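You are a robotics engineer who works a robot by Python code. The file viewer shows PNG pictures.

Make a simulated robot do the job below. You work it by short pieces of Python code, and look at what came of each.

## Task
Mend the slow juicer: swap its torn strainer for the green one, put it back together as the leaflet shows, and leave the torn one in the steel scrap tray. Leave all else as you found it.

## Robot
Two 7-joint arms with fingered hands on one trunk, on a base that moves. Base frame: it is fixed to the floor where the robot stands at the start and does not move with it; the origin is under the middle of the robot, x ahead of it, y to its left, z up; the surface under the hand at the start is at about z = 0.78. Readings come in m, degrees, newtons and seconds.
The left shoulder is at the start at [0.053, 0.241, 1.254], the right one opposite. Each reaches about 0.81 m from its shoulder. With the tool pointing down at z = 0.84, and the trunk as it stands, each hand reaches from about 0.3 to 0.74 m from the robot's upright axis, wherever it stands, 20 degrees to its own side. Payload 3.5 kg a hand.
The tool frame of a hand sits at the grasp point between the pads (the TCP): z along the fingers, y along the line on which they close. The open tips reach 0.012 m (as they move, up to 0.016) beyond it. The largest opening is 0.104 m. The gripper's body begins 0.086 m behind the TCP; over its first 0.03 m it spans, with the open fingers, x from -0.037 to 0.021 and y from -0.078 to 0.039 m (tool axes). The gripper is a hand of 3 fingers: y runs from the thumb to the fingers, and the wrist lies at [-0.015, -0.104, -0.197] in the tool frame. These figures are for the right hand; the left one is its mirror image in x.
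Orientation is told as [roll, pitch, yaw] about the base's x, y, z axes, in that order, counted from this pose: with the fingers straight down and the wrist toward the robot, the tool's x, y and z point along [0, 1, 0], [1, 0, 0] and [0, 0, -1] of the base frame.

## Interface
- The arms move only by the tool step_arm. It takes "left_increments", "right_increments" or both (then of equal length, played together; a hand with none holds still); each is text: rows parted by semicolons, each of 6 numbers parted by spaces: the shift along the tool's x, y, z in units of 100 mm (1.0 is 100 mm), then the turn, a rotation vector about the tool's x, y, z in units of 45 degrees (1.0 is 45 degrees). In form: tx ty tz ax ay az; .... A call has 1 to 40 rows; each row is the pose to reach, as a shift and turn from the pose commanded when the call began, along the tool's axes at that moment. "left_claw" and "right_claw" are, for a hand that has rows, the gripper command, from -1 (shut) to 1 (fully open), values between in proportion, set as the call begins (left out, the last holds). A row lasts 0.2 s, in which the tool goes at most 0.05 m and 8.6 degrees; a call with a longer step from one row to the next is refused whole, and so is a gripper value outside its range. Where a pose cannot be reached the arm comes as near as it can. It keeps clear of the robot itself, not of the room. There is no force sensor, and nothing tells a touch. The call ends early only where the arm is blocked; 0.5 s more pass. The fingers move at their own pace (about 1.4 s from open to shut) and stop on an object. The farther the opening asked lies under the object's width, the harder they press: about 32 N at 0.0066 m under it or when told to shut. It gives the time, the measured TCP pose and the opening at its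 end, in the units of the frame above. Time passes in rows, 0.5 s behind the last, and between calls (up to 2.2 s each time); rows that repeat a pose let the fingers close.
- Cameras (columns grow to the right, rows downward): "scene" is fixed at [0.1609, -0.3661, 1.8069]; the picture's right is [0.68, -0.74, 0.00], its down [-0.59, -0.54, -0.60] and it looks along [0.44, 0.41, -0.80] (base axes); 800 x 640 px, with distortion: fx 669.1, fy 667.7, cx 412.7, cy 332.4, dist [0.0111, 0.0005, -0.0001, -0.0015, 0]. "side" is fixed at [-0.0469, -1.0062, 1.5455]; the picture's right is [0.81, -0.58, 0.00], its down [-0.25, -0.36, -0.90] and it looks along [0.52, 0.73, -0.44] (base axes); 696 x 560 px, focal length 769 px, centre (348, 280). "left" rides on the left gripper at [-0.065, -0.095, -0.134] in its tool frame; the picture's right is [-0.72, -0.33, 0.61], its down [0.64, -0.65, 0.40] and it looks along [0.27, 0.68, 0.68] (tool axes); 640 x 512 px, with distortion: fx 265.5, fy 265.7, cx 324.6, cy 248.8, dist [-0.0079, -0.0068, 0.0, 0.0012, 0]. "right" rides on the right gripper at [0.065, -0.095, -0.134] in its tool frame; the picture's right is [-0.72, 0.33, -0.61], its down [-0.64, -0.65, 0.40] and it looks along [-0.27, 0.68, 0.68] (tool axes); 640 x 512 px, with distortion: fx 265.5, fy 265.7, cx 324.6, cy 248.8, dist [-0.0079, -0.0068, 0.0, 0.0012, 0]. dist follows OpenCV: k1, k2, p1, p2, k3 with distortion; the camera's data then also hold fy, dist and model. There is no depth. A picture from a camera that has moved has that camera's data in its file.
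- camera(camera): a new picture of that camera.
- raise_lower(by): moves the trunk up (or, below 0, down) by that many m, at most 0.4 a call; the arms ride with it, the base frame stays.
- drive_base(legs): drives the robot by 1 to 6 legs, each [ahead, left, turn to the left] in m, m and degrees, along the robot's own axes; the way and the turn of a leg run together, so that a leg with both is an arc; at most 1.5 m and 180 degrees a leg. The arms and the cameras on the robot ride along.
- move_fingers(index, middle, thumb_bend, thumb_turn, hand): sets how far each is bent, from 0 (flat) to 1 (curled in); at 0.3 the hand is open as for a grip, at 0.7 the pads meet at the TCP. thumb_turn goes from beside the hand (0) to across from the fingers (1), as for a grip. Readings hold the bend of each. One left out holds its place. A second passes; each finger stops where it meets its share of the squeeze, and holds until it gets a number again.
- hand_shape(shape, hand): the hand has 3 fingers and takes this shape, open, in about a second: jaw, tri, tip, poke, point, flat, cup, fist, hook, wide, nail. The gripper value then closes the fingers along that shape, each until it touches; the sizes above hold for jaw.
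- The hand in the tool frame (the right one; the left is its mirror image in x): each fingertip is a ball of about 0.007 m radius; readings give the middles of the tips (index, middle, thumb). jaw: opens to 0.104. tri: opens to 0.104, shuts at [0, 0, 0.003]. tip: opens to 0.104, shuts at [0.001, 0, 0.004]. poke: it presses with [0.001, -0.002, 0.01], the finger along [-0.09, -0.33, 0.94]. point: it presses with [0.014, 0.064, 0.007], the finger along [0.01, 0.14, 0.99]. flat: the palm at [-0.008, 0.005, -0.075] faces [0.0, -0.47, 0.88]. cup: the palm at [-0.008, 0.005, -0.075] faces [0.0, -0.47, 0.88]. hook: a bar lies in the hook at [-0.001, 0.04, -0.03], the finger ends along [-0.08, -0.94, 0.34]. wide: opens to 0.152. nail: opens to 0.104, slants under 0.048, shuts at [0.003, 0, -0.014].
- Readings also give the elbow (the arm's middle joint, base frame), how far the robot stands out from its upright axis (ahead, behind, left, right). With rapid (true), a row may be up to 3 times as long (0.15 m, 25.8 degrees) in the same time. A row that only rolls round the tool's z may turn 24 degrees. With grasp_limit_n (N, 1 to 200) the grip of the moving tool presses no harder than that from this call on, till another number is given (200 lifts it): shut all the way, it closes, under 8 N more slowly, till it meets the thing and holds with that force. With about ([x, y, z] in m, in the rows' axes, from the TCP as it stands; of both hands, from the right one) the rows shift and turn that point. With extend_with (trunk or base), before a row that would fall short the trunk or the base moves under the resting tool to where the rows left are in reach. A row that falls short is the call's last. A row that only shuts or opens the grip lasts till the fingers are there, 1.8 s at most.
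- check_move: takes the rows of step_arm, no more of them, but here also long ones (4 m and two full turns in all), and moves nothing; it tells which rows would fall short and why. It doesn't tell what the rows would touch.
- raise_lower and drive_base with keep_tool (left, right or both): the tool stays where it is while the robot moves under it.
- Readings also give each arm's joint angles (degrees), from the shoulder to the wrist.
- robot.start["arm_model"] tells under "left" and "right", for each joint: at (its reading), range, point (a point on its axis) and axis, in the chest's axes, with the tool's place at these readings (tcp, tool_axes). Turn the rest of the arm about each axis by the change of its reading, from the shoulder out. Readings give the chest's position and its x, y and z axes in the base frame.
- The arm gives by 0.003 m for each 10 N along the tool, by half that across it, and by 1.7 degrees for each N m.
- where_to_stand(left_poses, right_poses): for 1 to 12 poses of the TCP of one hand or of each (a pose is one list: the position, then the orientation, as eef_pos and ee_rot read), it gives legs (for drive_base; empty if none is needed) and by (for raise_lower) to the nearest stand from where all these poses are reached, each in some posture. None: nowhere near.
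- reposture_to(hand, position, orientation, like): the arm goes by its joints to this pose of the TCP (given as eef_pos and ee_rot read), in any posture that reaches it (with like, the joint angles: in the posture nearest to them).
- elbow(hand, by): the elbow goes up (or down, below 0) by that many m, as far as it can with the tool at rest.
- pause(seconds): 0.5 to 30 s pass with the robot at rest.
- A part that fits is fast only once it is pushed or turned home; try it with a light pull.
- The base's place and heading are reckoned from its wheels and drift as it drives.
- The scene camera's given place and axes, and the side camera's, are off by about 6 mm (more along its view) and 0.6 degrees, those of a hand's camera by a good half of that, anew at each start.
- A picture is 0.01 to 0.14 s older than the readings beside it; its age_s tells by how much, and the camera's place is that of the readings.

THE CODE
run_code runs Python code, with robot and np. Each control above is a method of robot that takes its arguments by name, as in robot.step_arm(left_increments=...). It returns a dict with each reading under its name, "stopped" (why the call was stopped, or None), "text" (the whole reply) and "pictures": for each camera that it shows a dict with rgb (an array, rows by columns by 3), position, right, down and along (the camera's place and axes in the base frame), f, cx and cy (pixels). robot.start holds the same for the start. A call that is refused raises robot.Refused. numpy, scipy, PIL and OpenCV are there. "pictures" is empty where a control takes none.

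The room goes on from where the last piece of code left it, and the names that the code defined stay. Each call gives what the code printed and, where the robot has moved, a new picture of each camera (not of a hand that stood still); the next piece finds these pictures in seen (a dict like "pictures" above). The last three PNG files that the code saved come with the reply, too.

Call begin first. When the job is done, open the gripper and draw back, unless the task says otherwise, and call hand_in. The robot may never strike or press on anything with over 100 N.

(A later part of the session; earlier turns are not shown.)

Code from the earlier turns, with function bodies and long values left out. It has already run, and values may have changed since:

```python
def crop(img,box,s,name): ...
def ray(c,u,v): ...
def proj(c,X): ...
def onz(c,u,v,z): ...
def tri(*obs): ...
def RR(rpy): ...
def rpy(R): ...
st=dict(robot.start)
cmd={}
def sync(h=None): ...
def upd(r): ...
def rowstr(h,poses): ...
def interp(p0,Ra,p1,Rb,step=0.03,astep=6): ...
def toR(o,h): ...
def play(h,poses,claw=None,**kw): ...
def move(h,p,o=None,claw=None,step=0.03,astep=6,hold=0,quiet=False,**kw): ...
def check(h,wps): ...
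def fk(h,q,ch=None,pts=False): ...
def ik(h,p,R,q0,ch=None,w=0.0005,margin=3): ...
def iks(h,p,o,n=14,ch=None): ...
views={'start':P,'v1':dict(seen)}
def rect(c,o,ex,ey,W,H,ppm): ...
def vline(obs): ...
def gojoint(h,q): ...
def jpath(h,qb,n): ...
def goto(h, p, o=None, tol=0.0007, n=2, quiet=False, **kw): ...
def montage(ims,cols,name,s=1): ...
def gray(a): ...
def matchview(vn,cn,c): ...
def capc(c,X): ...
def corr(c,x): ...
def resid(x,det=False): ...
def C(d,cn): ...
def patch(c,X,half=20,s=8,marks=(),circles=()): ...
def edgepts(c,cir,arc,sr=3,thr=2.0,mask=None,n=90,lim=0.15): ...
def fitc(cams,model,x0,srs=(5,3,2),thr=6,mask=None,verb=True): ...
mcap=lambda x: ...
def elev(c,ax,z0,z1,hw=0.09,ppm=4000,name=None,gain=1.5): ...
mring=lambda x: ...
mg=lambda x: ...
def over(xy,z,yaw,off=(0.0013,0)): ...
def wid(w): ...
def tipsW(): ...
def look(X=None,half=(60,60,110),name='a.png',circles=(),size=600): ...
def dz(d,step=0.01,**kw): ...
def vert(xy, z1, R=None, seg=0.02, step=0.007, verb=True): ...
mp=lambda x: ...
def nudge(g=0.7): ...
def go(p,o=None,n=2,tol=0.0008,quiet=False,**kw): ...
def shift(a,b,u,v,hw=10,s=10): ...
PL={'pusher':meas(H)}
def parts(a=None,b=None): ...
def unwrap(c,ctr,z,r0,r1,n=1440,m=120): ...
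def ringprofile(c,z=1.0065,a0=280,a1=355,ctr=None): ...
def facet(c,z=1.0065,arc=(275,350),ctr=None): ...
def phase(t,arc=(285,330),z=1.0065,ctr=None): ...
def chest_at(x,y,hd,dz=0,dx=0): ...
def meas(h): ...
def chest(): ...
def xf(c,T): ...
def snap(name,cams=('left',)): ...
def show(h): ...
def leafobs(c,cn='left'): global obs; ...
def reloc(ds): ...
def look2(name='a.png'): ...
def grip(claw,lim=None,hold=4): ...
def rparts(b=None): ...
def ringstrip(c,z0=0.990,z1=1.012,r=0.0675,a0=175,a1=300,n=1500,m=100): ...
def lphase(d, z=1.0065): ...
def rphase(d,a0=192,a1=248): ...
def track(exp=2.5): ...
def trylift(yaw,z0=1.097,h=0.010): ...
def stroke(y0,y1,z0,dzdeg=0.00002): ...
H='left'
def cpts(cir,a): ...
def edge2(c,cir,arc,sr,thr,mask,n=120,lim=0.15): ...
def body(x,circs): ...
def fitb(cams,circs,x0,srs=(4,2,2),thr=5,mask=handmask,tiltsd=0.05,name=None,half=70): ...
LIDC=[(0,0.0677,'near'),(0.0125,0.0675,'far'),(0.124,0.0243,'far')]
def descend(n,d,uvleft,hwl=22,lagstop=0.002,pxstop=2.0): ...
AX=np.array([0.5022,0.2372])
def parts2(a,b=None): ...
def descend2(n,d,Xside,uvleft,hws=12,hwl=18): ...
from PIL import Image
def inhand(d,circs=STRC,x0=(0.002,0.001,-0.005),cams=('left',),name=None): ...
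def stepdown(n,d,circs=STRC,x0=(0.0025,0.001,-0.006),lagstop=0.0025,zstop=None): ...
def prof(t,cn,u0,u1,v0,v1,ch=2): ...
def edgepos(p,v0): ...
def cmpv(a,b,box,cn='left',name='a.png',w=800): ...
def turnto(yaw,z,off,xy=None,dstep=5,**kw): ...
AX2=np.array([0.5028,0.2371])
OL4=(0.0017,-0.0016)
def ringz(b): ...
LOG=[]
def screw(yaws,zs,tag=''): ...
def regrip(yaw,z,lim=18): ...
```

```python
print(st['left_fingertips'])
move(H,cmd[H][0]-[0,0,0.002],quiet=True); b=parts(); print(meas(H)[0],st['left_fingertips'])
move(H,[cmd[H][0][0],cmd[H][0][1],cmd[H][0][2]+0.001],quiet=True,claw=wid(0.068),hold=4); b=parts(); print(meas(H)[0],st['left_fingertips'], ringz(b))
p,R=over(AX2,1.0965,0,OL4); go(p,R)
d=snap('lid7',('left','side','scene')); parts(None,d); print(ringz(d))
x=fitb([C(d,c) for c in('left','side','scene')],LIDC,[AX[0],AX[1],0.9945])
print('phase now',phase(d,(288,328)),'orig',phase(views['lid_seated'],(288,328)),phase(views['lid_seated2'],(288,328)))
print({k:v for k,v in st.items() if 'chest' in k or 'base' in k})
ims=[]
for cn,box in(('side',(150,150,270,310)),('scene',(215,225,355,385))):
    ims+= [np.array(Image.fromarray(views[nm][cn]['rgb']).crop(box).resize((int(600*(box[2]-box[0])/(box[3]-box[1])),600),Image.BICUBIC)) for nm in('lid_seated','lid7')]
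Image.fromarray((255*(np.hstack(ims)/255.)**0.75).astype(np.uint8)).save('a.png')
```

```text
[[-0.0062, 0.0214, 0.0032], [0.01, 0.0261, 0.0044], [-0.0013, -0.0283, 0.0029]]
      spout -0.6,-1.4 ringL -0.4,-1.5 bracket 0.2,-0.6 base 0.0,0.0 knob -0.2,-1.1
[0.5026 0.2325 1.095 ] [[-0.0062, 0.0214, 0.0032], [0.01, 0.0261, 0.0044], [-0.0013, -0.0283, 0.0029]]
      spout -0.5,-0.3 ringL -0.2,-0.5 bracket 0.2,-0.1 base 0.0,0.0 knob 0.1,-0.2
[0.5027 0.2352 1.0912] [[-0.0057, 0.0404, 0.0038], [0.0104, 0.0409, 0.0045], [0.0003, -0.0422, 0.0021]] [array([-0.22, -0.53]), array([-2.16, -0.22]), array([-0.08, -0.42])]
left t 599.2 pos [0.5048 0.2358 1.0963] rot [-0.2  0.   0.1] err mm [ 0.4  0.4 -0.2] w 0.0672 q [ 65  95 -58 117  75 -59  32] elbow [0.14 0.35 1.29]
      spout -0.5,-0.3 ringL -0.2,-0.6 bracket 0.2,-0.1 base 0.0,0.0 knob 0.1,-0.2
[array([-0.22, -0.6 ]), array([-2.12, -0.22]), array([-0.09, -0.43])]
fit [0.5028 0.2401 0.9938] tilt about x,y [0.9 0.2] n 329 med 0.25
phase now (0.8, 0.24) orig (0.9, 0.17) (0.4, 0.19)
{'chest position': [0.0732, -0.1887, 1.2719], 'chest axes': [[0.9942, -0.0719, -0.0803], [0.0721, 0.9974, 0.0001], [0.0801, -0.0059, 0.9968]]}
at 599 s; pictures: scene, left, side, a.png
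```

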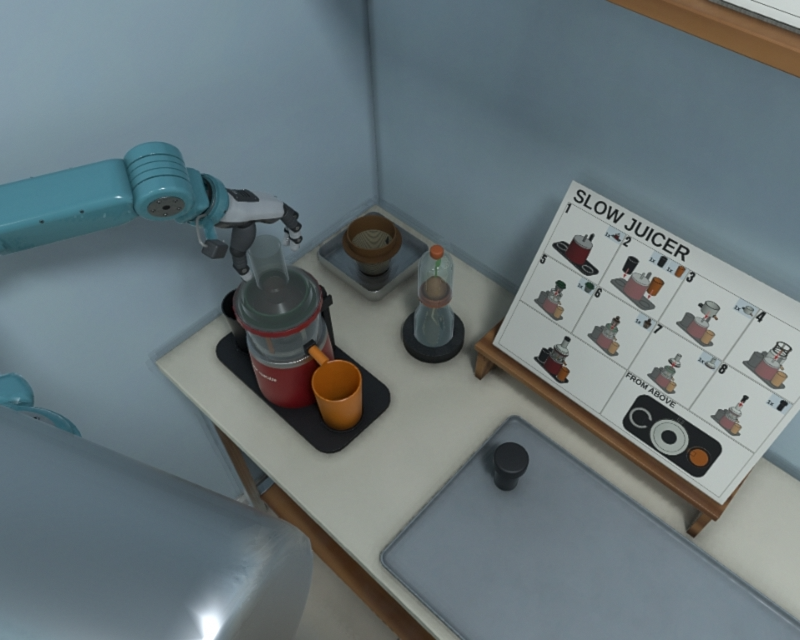

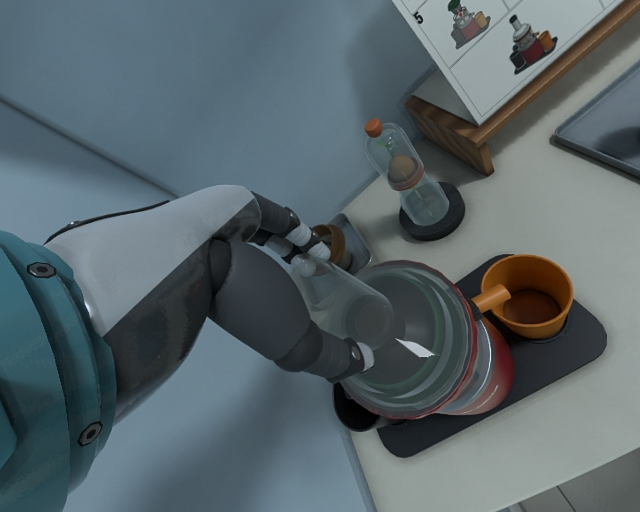

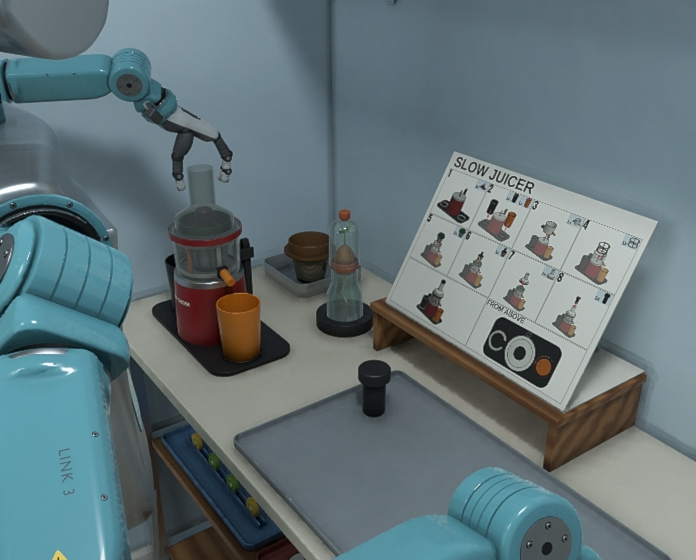

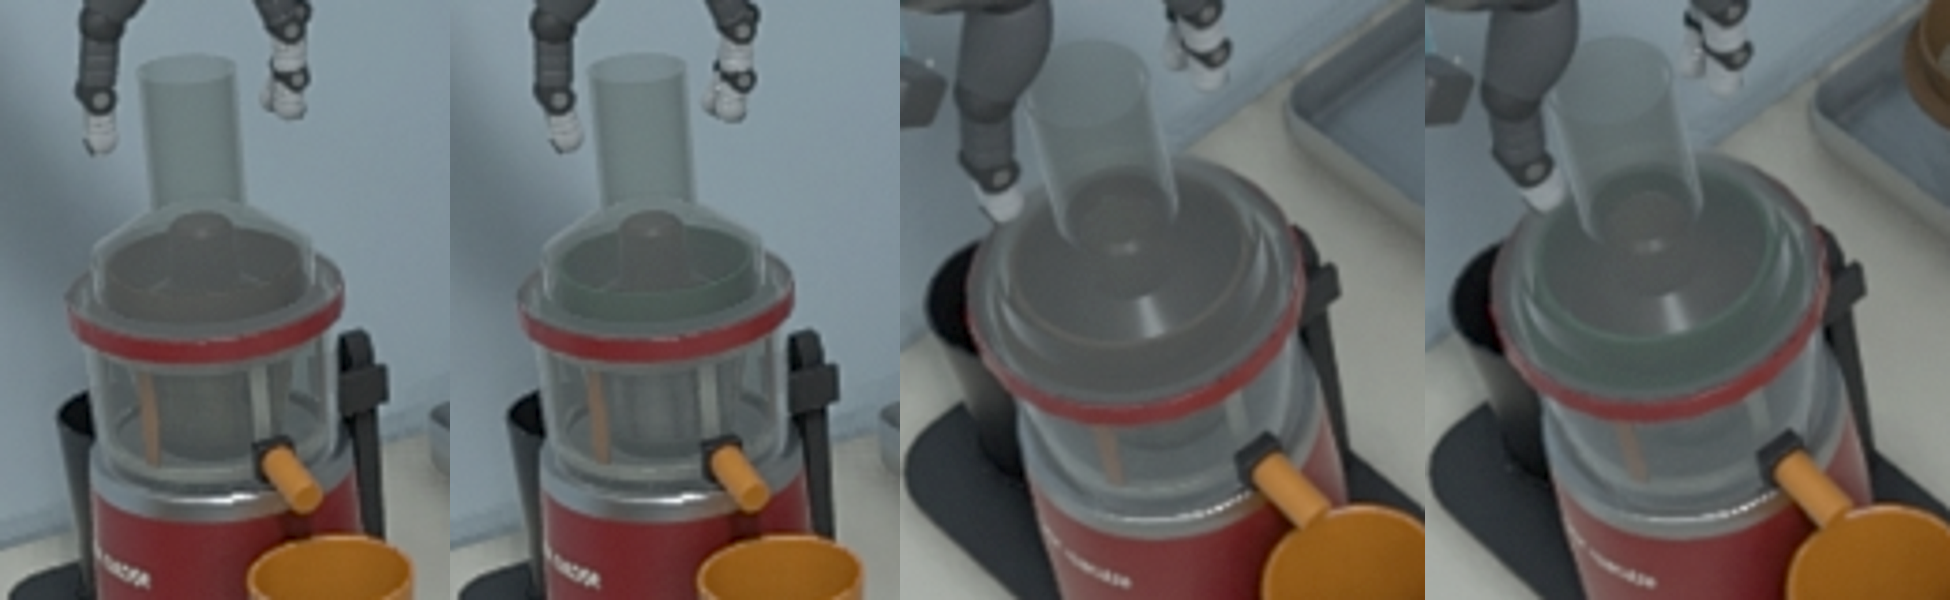

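```python
for arc in [(270,300),(285,315),(300,330),(315,345),(330,360),(240,270),(210,240),(180,210),(150,180),(120,150)]:
    print(arc,phase(d,arc),phase(d,arc,ctr=x[:2]),'orig',phase(views['lid_seated'],arc),phase(views['lid_seated2'],arc))
cmpv(views['lid_seated'],d,(330,250,510,430),w=900)
print(views['lid_seated']['pose'][0],d['pose'][0])
```

```text
(270, 300) (14.7, 0.32) (13.6, 0.29) orig (0.2, 0.25) (14.7, 0.26)
(285, 315) (15.0, 0.35) (13.8, 0.34) orig (0.3, 0.23) (14.8, 0.24)
(300, 330) (0.6, 0.17) (14.2, 0.19) orig (0.5, 0.11) (0.4, 0.18)
(315, 345) (1.4, 0.22) (1.3, 0.99) orig (1.5, 0.17) (0.4, 0.26)
(330, 360) (3.0, 1.55) (0.8, 1.85) orig (3.9, 1.11) (2.2, 1.25)
(240, 270) (11.9, 1.89) (12.2, 2.17) orig (11.0, 2.54) (7.8, 0.75)
(210, 240) (0.5, 1.95) (12.6, 1.07) orig (1.4, 1.4) (14.5, 1.52)
(180, 210) (4.1, 1.6) (1.7, 0.63) orig (2.1, 0.94) (1.3, 0.59)
(150, 180) (5.2, 0.59) (0.9, 0.39) orig (1.6, 0.27) (9.2, 0.65)
(120, 150) (14.8, 1.5) (9.2, 1.44) orig (0.8, 2.37) (0.2, 1.14)
[0.503  0.2342 1.0966] [0.5048 0.2358 1.0963]
at 599 s; pictures: a.png
```

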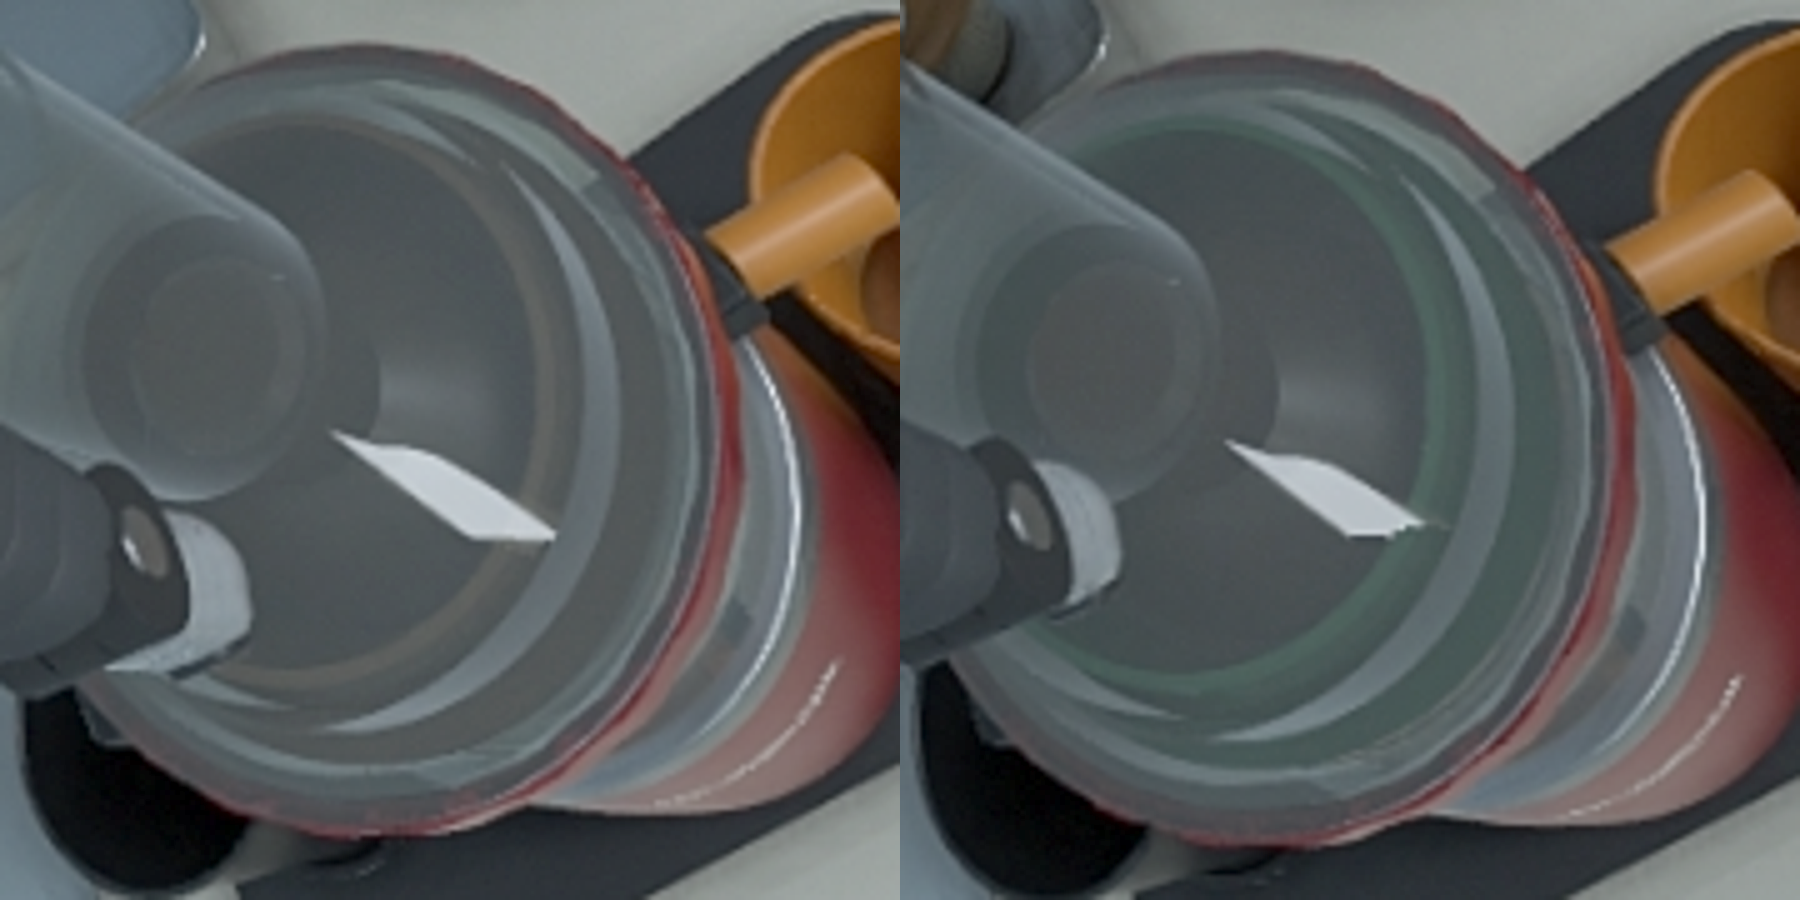

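```python
AX2=np.array([0.5028,0.2382]); OL4=(0.0016,-0.0016)
def ph2(b): return phase(b,(275,320),ctr=AX2)
def tstep(yw,z):
    r=turnto(yw,z,OL4,xy=AX2,dstep=2)
    b=snap('tmp',('left','side')); p,R=meas(H); t=np.array(st['left_fingertips'])*1000
    o=R.T@(np.r_[AX2,p[2]]-p)*1000
    A=views['lid_seated']['side']['rgb']; B=b['side']['rgb']
    sp=shift(A,B,228,277,7,8); bs=shift(A,B,183,303,7,8); rz=ringz(b)
    print('yaw %.0f meas %.1f z %.4f/%.4f axis in tool %.1f %.1f'%(yw,rpy(R)[2],z,p[2],o[0],o[1]),'tips',np.round(t[:,:2].ravel(),1),'ring %.2f %.2f'%(rz[0][1],rz[2][1]),'spout',np.round(sp,1),'base',np.round(bs,1),'ph',ph2(b))
    return r,t,sp,bs
turnto(16,1.096,OL4,xy=AX2); p,R=over(AX2,1.0955,16,OL4); go(p,R,n=3)
b=snap('tmp',('left','side')); print('open',ph2(b))
grip(wid(0.03),26,5)
for yw in (16,12,8,4,0,-4,-8):
    r,t,sp,bs=tstep(yw,1.0945)
    if r['stopped'] or abs(t[0,1]-t[1,1])>3 or sp[1]<-0.9 or np.abs(bs).max()>0.4: break
look((AX[0],AX[1],1.03),half=(55,70,130))
```

```text
left t 602.9 pos [0.5039 0.237  1.0956] rot [ 0.2 -0.3 16.2] err mm [-0.9 -0.1  0.1] w 0.0672 q [ 64  92 -56 121  63 -70  54] elbow [0.15 0.35 1.28]
open (14.8, 0.23)
left w 0.0358 [[-0.0061, 0.0262, 0.0037], [0.0119, 0.0272, 0.0037], [-0.0004, -0.0278, 0.0025]] [0.504  0.2371 1.0958] [ 0.1 -0.1 16.1]
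yaw 16 meas 16.0 z 1.0945/1.0956 axis in tool 1.2 -1.0 tips [ -6.1  26.2  11.4  25.   -0.4 -27.8] ring -0.59 -0.67 spout [-0.5 -0.1] base [0. 0.] ph (0.3, 0.24)
yaw 12 meas 12.2 z 1.0945/1.0955 axis in tool 0.5 -1.2 tips [ -6.1  26.2  11.4  25.   -2.  -27.8] ring -0.57 -0.49 spout [-0.6 -0.3] base [0. 0.] ph (14.4, 0.22)
yaw 8 meas 8.6 z 1.0945/1.0955 axis in tool -0.9 -0.9 tips [ -6.1  26.2  11.6  25.1  -3.8 -28.2] ring -0.53 -0.48 spout [-0.7 -0.2] base [0. 0.] ph (13.9, 0.29)
yaw 4 meas 5.0 z 1.0945/1.0955 axis in tool -1.0 -0.7 tips [ -5.3  26.2  12.9  25.   -4.7 -28. ] ring -0.52 -0.49 spout [-0.7 -0.2] base [0. 0.] ph (0.8, 0.27)
yaw 0 meas 1.2 z 1.0945/1.0956 axis in tool 0.6 -1.2 tips [ -5.3  26.2  11.1  25.4  -4.7 -28. ] ring -0.47 -0.49 spout [-0.8 -0.2] base [0. 0.] ph (14.4, 0.29)
yaw -4 meas -3.0 z 1.0945/1.0958 axis in tool 4.4 -1.5 tips [ -5.9  25.4  10.8  26.2  -3.  -27.4] ring -0.63 -0.63 spout [-0.7 -0.4] base [0. 0.] ph (14.4, 0.25)
yaw -8 meas -7.5 z 1.0945/1.0978 axis in tool 4.3 -1.9 tips [ -6.8  18.6   9.7  27.5   3.4 -25.7] ring -2.77 -3.62 spout [-0.6 -3.4] base [0. 0.] ph (3.4, 0.21)
at 611 s; pictures: scene, left, side, a.png
```

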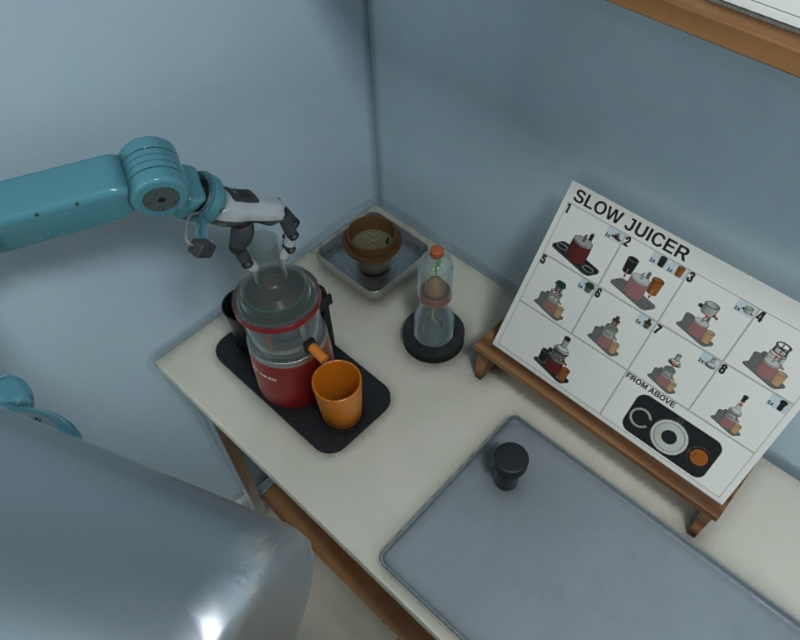

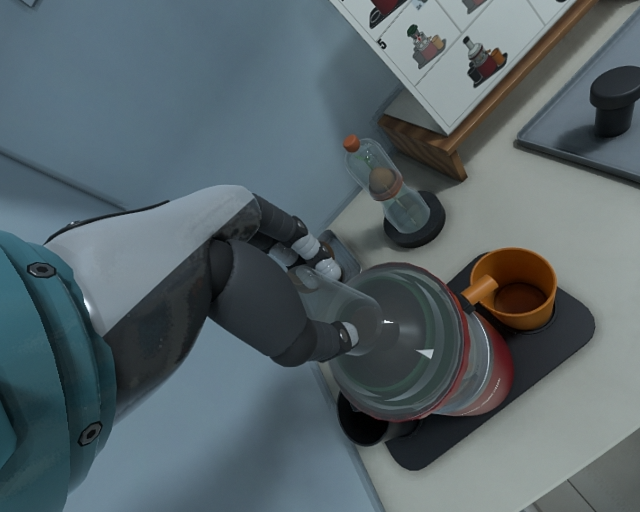

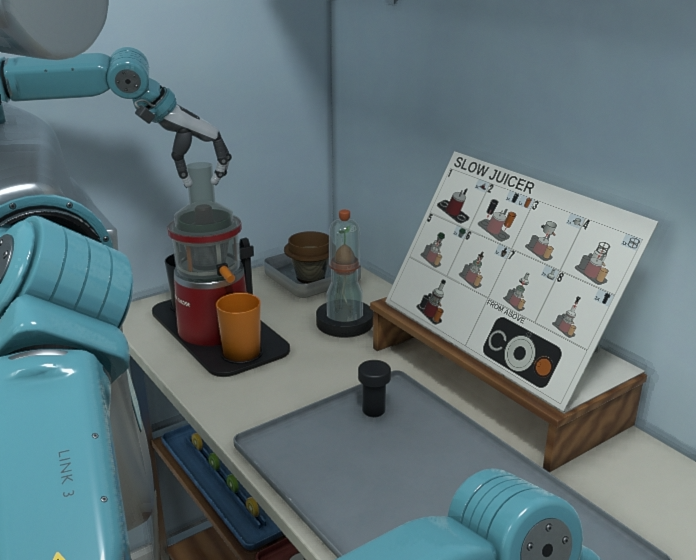

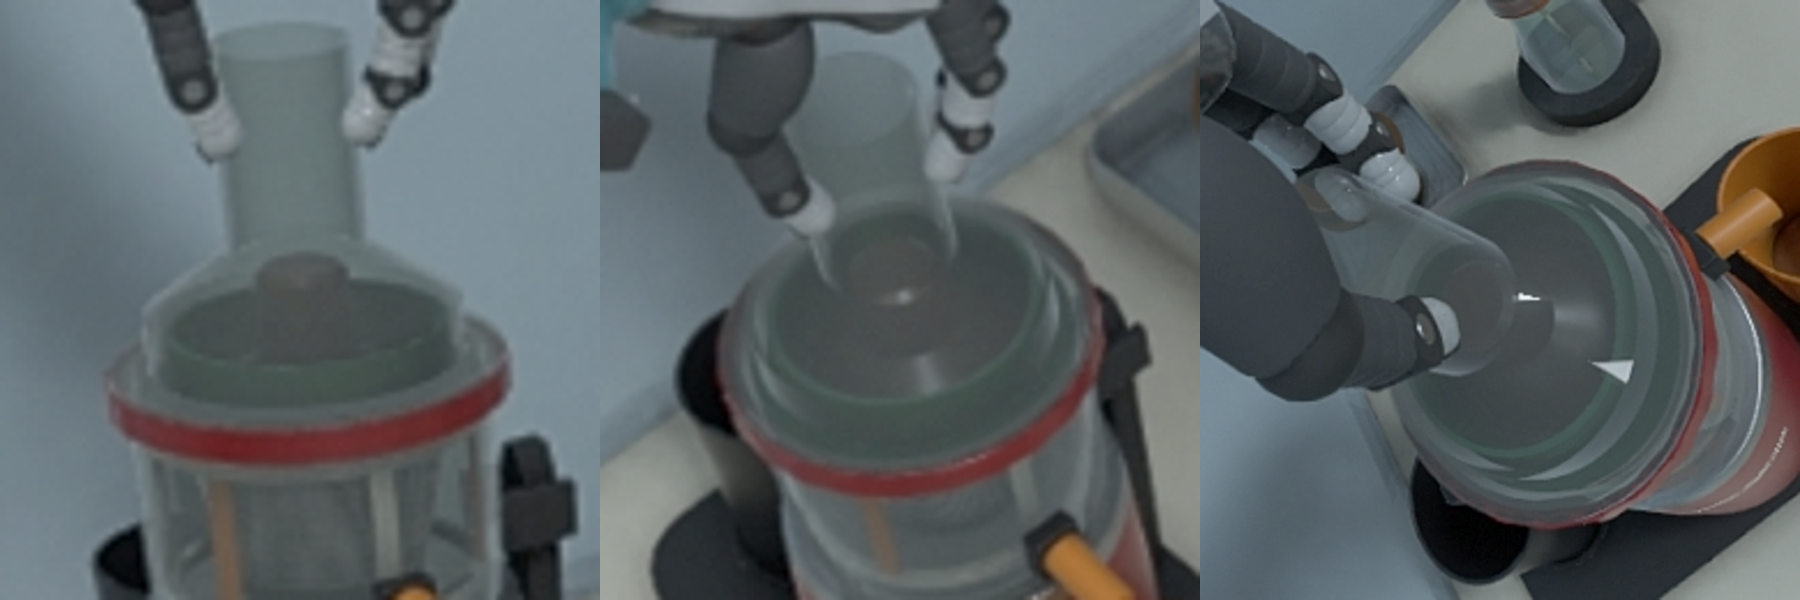

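```python
for lim,dz in ((16,0),(9,0),(5,0)):
    r=move(H,cmd[H][0],claw=wid(0.03),hold=2,quiet=True,grasp_limit_n=lim); b=parts(); print(lim,meas(H)[0],st['left_fingertips'])
r=move(H,cmd[H][0],claw=wid(0.048),hold=3,quiet=True); b=parts(); print(meas(H)[0],st['left_fingertips'])
r=move(H,cmd[H][0],claw=wid(0.068),hold=3,quiet=True); b=parts(); print(meas(H)[0],st['left_fingertips'])
p,R=over(AX2,1.0965,0,OL4); go(p,R)
d=snap('lid8',('left','side','scene')); parts(None,d); print(ringz(d),ph2(d))
x=fitb([C(d,c) for c in('left','side','scene')],LIDC,[AX[0],AX[1],0.9945])
ims=[]
for cn,box in(('side',(150,150,270,310)),('scene',(215,225,355,385))):
    ims+= [np.array(Image.fromarray(views[nm][cn]['rgb']).crop(box).resize((int(600*(box[2]-box[0])/(box[3]-box[1])),600),Image.BICUBIC)) for nm in('lid_seated','lid8')]
Image.fromarray((255*(np.hstack(ims)/255.)**0.75).astype(np.uint8)).save('a.png')
```

```text
spout -0.8,-3.6 ringL -0.4,-2.9 bracket 0.2,-1.3 base 0.0,0.0 knob -0.4,-2.2
16 [0.5043 0.2342 1.0978] [[-0.0062, 0.0199, 0.0028], [0.0097, 0.0275, 0.0039], [0.0018, -0.0272, 0.0025]]
      spout -0.8,-3.7 ringL -0.4,-2.9 bracket 0.2,-1.3 base 0.0,0.0 knob -0.4,-2.2
9 [0.5042 0.2346 1.0983] [[-0.0061, 0.021, 0.0038], [0.0097, 0.0275, 0.0039], [0.0019, -0.0272, 0.0026]]
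      spout -0.8,-3.7 ringL -0.4,-2.9 bracket 0.2,-1.4 base 0.0,0.0 knob -0.4,-2.2
5 [0.5052 0.2346 1.0978] [[-0.0059, 0.0234, 0.0028], [0.0114, 0.0278, 0.0039], [0.0004, -0.0266, 0.0018]]
      spout -0.4,-0.0 ringL -0.3,-0.6 bracket 0.2,-0.2 base 0.0,0.0 knob 0.1,-0.2
[0.5034 0.2374 1.0951] [[-0.0062, 0.0275, 0.004], [0.0112, 0.0326, 0.0037], [0.0, -0.032, 0.0029]]
      spout -0.4,-0.0 ringL -0.3,-0.5 bracket 0.2,-0.2 base 0.0,0.0 knob 0.1,-0.2
[0.5035 0.2375 1.0951] [[-0.0065, 0.0412, 0.0038], [0.0114, 0.0418, 0.0037], [-0.0003, -0.0418, 0.003]]
left t 618.9 pos [0.5025 0.2359 1.0956] rot [ 0.1 -0.2  0.1] err mm [-1.9 -0.7 -0.9] w 0.067 q [ 63  95 -56 118  74 -58  33] elbow [0.14 0.35 1.29]
      spout -0.4,-0.0 ringL -0.3,-0.5 bracket 0.2,-0.2 base 0.0,0.0 knob 0.1,-0.2
[array([-0.26, -0.55]), array([-2.62, -0.24]), array([-0.09, -0.42])] (14.2, 0.24)
fit [0.5031 0.2396 0.9937] tilt about x,y [0.4 0.1] n 330 med 0.26
at 619 s; pictures: scene, left, side, a.png
```

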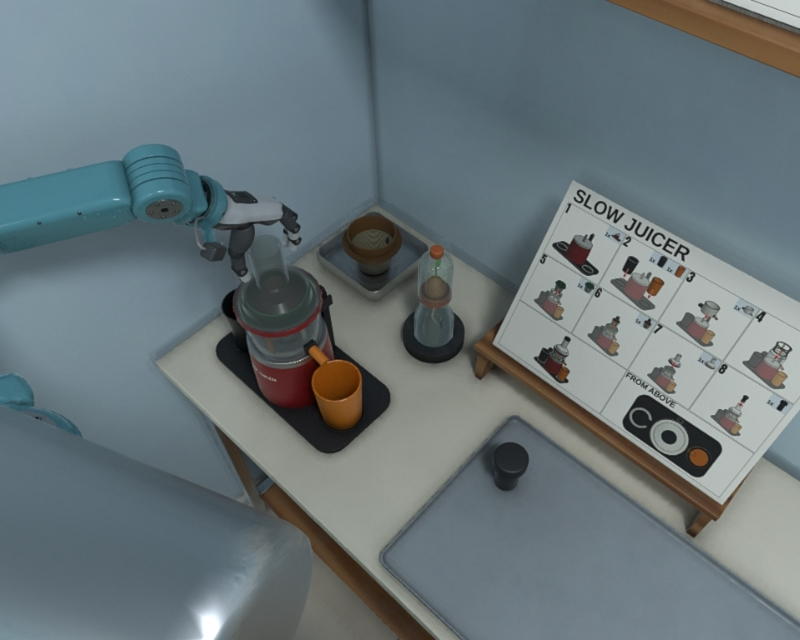

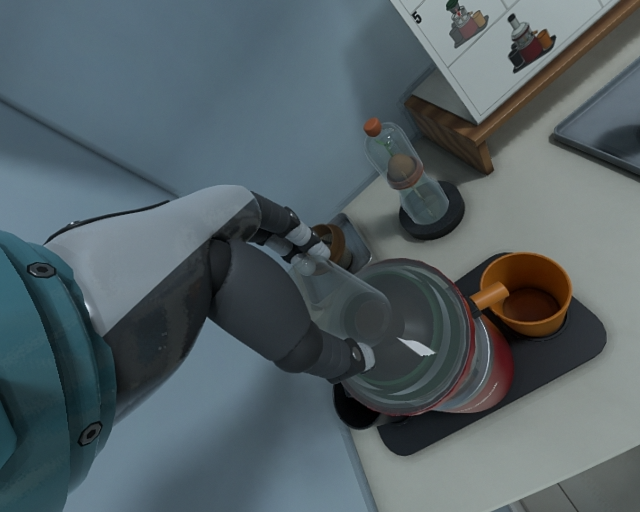

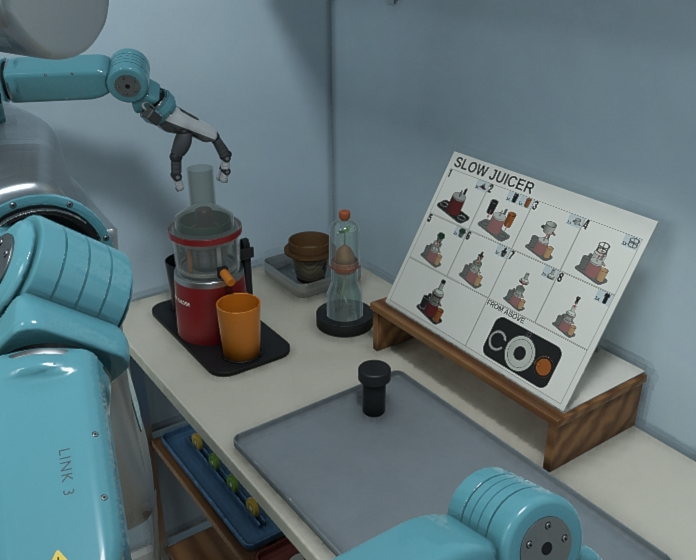

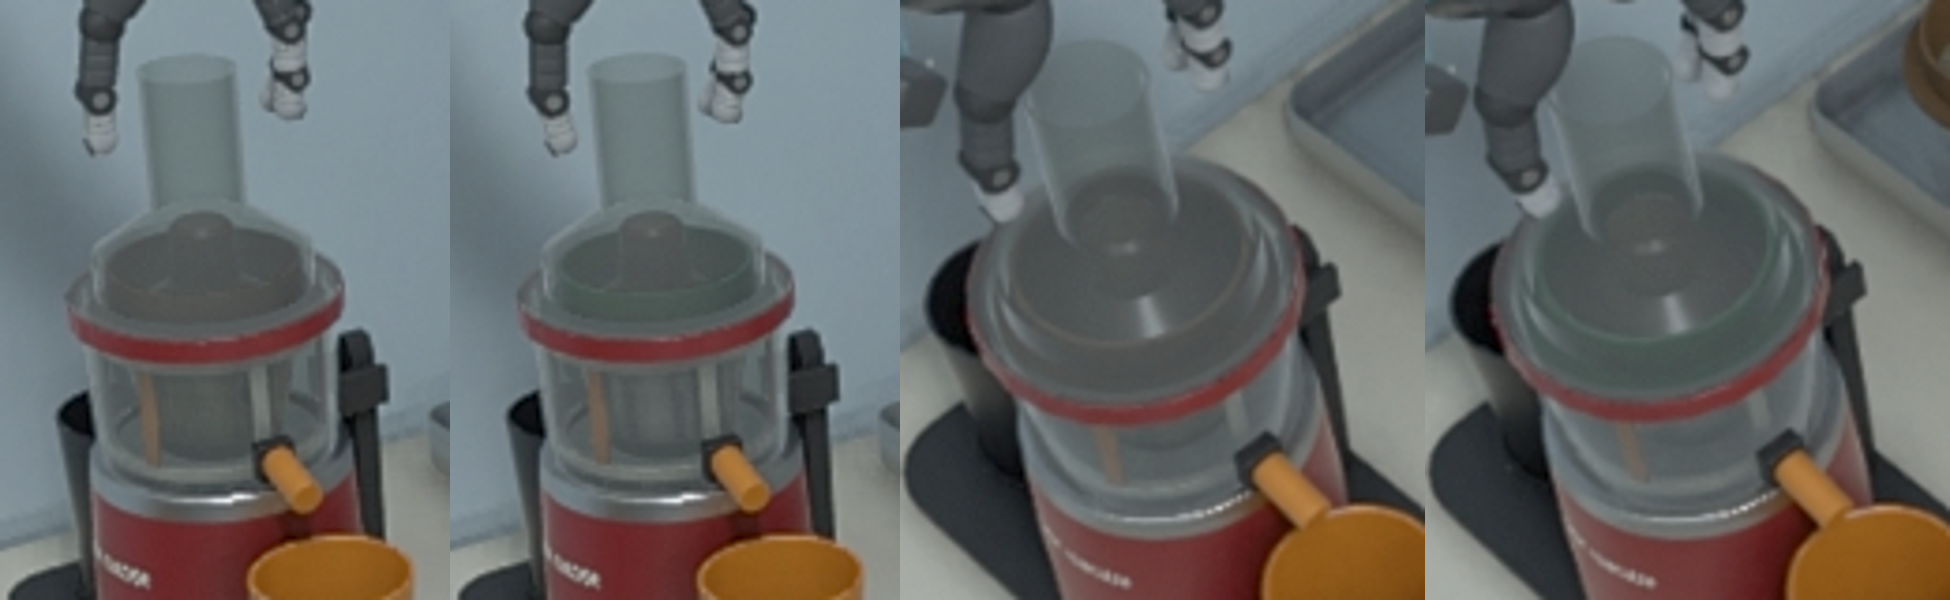

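```python
move('left',cmd['left'][0]+[0,0,0.04],step=0.008)
move('left',cmd['left'][0]+[0,0,0.05],step=0.02,claw=wid(0.08))
d=snap('lid_closed',('left','side','scene'))
# displacement of lid and bowl versus the original assembled views
def disp(a,b,pts):
    Jm=[];y=[]
    for cn,X,hw in pts:
        c=C(b,cn); u,v=proj(c,X)[0]; s=shift(a[cn]['rgb'],b[cn]['rgb'],round(u),round(v),hw,6)
        Jc=np.array([(proj(c,np.array(X)+e*0.001)[0]-[u,v]) for e in np.eye(3)]).T
        Jm.append(Jc); y.append(s); print('  ',cn,np.round([u,v]),np.round(s,2))
    print('  disp mm',np.round(np.linalg.lstsq(np.vstack(Jm),np.concatenate(y),rcond=None)[0],2))
for nm in ('lid_seated','lid_seated2','lid_top'):
    print(nm, [k for k in views[nm]])
    if 'scene' in views[nm] and 'side' in views[nm]:
        disp(views[nm],d,[('side',(AX[0],AX[1],1.005),36),('scene',(AX[0]-0.01,AX[1]-0.03,1.0),34)])
move('left',(0.50,0.0,1.19),(0,0,-15))
pp,Rp=PL['pusher']; OP=(0.002,-0.002); PG=(pp+Rp@np.array([OP[0],OP[1],0]))[:2]; print(PG)
p,R=over(PG,1.05,-25,OP); go(p,R)
print({k:v for k,v in st.items() if 'chest' in k or 'base' in k})
```

```text
left t 620.4 pos [0.5026 0.2341 1.1375] rot [ 0.1 -0.1  0. ] err mm [-1.8 -2.5  1. ] w 0.067 q [ 66  94 -50 116  79 -66  30] elbow [0.14 0.35 1.29]
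left t 621.4 pos [0.5048 0.2348 1.1859] rot [ 0.1 -0.2  0. ] err mm [ 0.4 -1.8 -0.6] w 0.0785 q [ 71  90 -44 113  82 -78  28] elbow [0.16 0.35 1.28]
lid_seated ['left', 'scene', 'side', 'pose', 'tips']
   side [204. 227.] [ 0.06 -0.24]
   scene [286. 315.] [-0.29 -0.8 ]
  disp mm [ 0.89  1.73 -0.32]
lid_seated2 ['left', 'scene', 'side', 'pose', 'tips']
   side [204. 227.] [ 0.21 -0.05]
   scene [286. 315.] [ 0.1  -0.22]
  disp mm [ 0.48  0.28 -0.12]
lid_top ['left', 'scene', 'side', 'pose', 'tips']
   side [204. 227.] [ 0.01 -0.3 ]
   scene [286. 315.] [-0.29 -0.8 ]
  disp mm [ 0.77  1.58 -0.1 ]
left t 623.5 pos [ 0.4982 -0.0009  1.1892] rot [  0.1   0.  -15.1] err mm [-1.8 -0.9 -0.8] w 0.0785 q [ 85  55 -52 126  72 -96  52] elbow [0.32 0.27 1.25]
[ 0.5966 -0.1626]
left t 626.8 pos [ 0.5972 -0.165   1.0513] rot [ -0.1  -0.1 -25. ] err mm [-0.5  0.3  1.3] w 0.0785 q [ 76  26 -69  96  48 -77  44] elbow [0.39 0.14 1.19]
{'chest position': [0.0733, -0.1886, 1.2727], 'chest axes': [[0.9942, -0.0719, -0.0802], [0.0721, 0.9974, 0.0], [0.08, -0.0058, 0.9968]]}
at 627 s; pictures: scene, left, side
```

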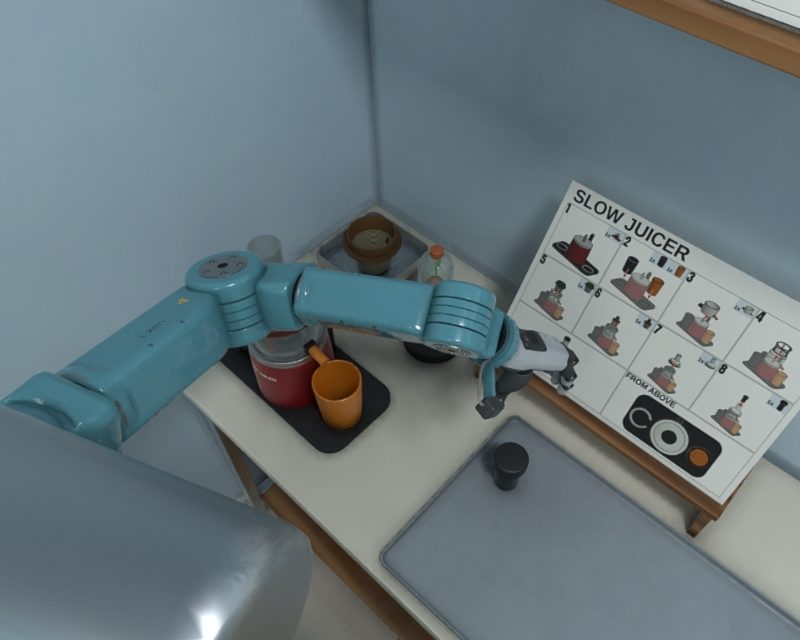

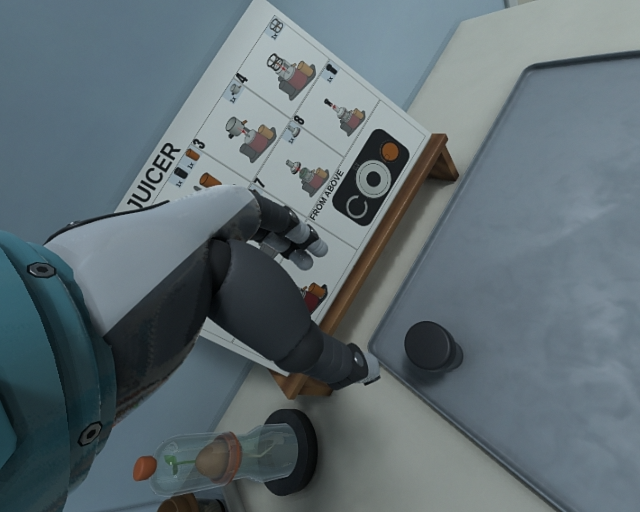

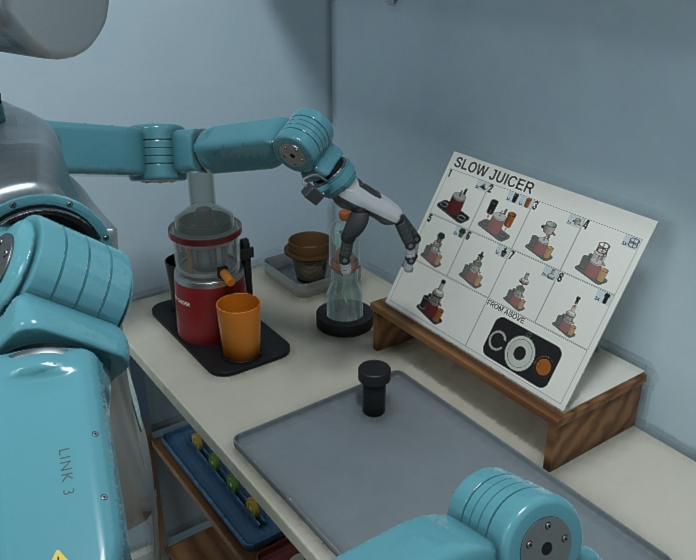

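```python
r=robot.elbow(hand='left',by=0.05); upd(r); show('left')
p,R=over(PG,0.97,-25,OP); go(p,R,step=0.02,n=0)
p,R=over(PG,0.905,-25,OP); go(p,R,step=0.015)
d=snap('push1',('left','side','scene'))
PC=[(0,0.0245,'far'),(-0.019,0.026,'near')]
x=fitb([C(d,c) for c in('left','side','scene')],PC,[PG[0],PG[1],0.8685],name='a.png',half=45)
x1=fitb([C(d,c) for c in('left','side')],PC,[PG[0],PG[1],0.8685])
```

```text
left t 627.8 pos [ 0.5972 -0.1651  1.0515] rot [ -0.   -0.1 -25.1] err mm [-0.5  0.2  1.5] w 0.0785 q [ 88  28 -86  97  56 -68  52] elbow [0.39 0.15 1.24]
left t 629.1 pos [ 0.5946 -0.1651  0.9682] rot [ -0.   -0.1 -25.1] err mm [-3.1  0.2 -1.8] w 0.0785 q [ 80  28 -90  94  46 -60  55] elbow [0.39 0.14 1.2 ]
left t 631.4 pos [ 0.5965 -0.1643  0.9054] rot [ -0.   -0.1 -25.1] err mm [-1.2  1.   0.4] w 0.0785 q [ 74  25 -93  87  41 -53  57] elbow [0.38 0.13 1.17]
fit [ 0.5976 -0.1638  0.8689] tilt about x,y [ 1.9 -1.6] n 252 med 0.28
fit [ 0.5973 -0.1637  0.869 ] tilt about x,y [ 1.8 -2.1] n 173 med 0.25
at 631 s; pictures: scene, left, side, a.png
```

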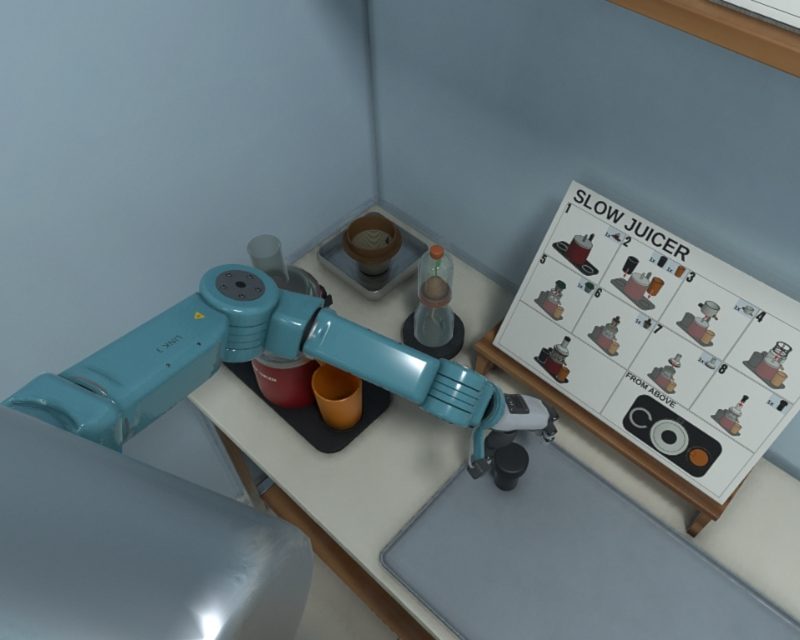

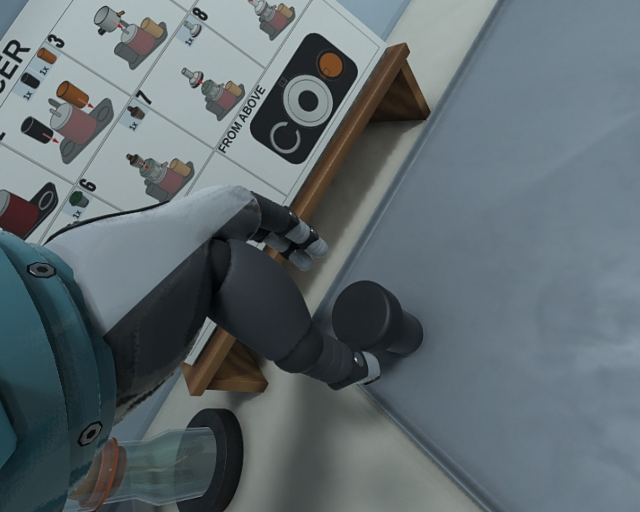

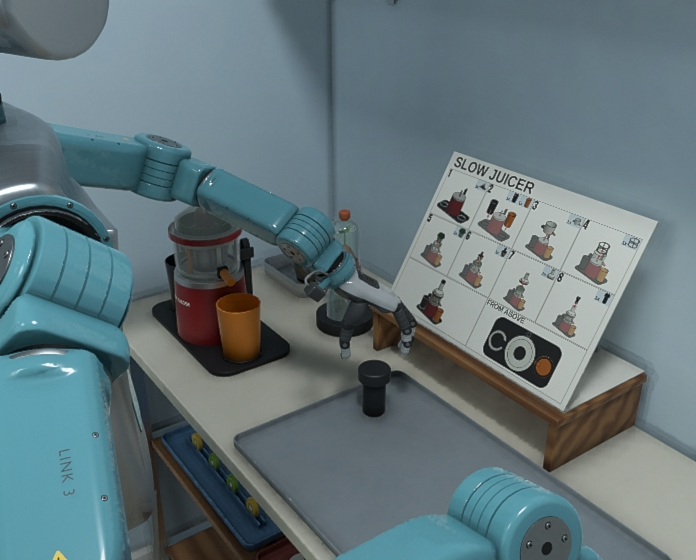

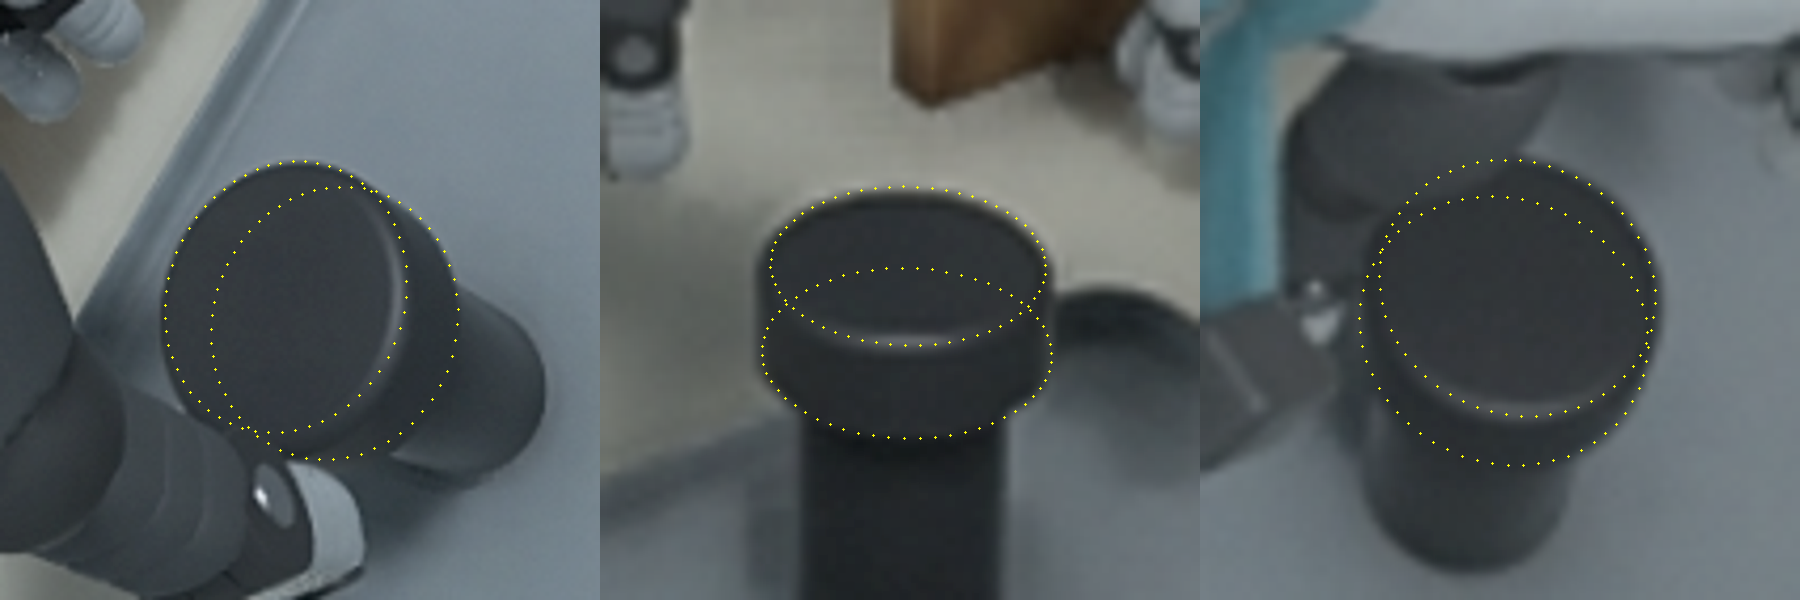

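```python
PG=np.array([0.5972,-0.1633])
p,R=over(PG,0.8620,-25,OP); go(p,R,step=0.01,n=3)
grip(wid(0.035),15,7)
a=snap('push2',('left','side'))
move('left',cmd['left'][0]+[0,0,0.02],step=0.006)
move('left',cmd['left'][0]+[0,0,0.08],step=0.015)
b=snap('push3',('left','side','scene')); print(shift(a['left']['rgb'],b['left']['rgb'],350,295,18),st['left_fingertips'])
cmpv(views['pusher_held'],b,(270,230,450,390))
```

```text
left t 633.4 pos [ 0.5982 -0.1657  0.8619] rot [ -0.   -0.1 -25.1] err mm [-0.   0.3 -0.1] w 0.0785 q [ 69  23 -93  81  37 -49  57] elbow [0.37 0.12 1.14]
left w 0.0447 [[-0.0063, 0.0292, 0.0044], [0.0107, 0.029, 0.0038], [0.0004, -0.0306, 0.0028]] [ 0.5979 -0.1661  0.8615] [ -0.   -0.1 -25.1]
left t 637.2 pos [ 0.5978 -0.1666  0.8806] rot [ -0.   -0.1 -25.1] err mm [-0.4 -0.6 -1.4] w 0.0447 q [ 71  24 -92  84  38 -51  56] elbow [0.38 0.13 1.15]
left t 638.8 pos [ 0.5988 -0.166   0.9604] rot [ -0.   -0.1 -25.1] err mm [ 0.6 -0.  -1.6] w 0.0441 q [ 79  27 -90  92  46 -59  55] elbow [0.39 0.14 1.2 ]
[ 0.6578 -0.0793] [[-0.0069, 0.0278, 0.004], [0.0107, 0.029, 0.0038], [-0.0014, -0.032, 0.0027]]
at 639 s; pictures: scene, left, side, a.png
```

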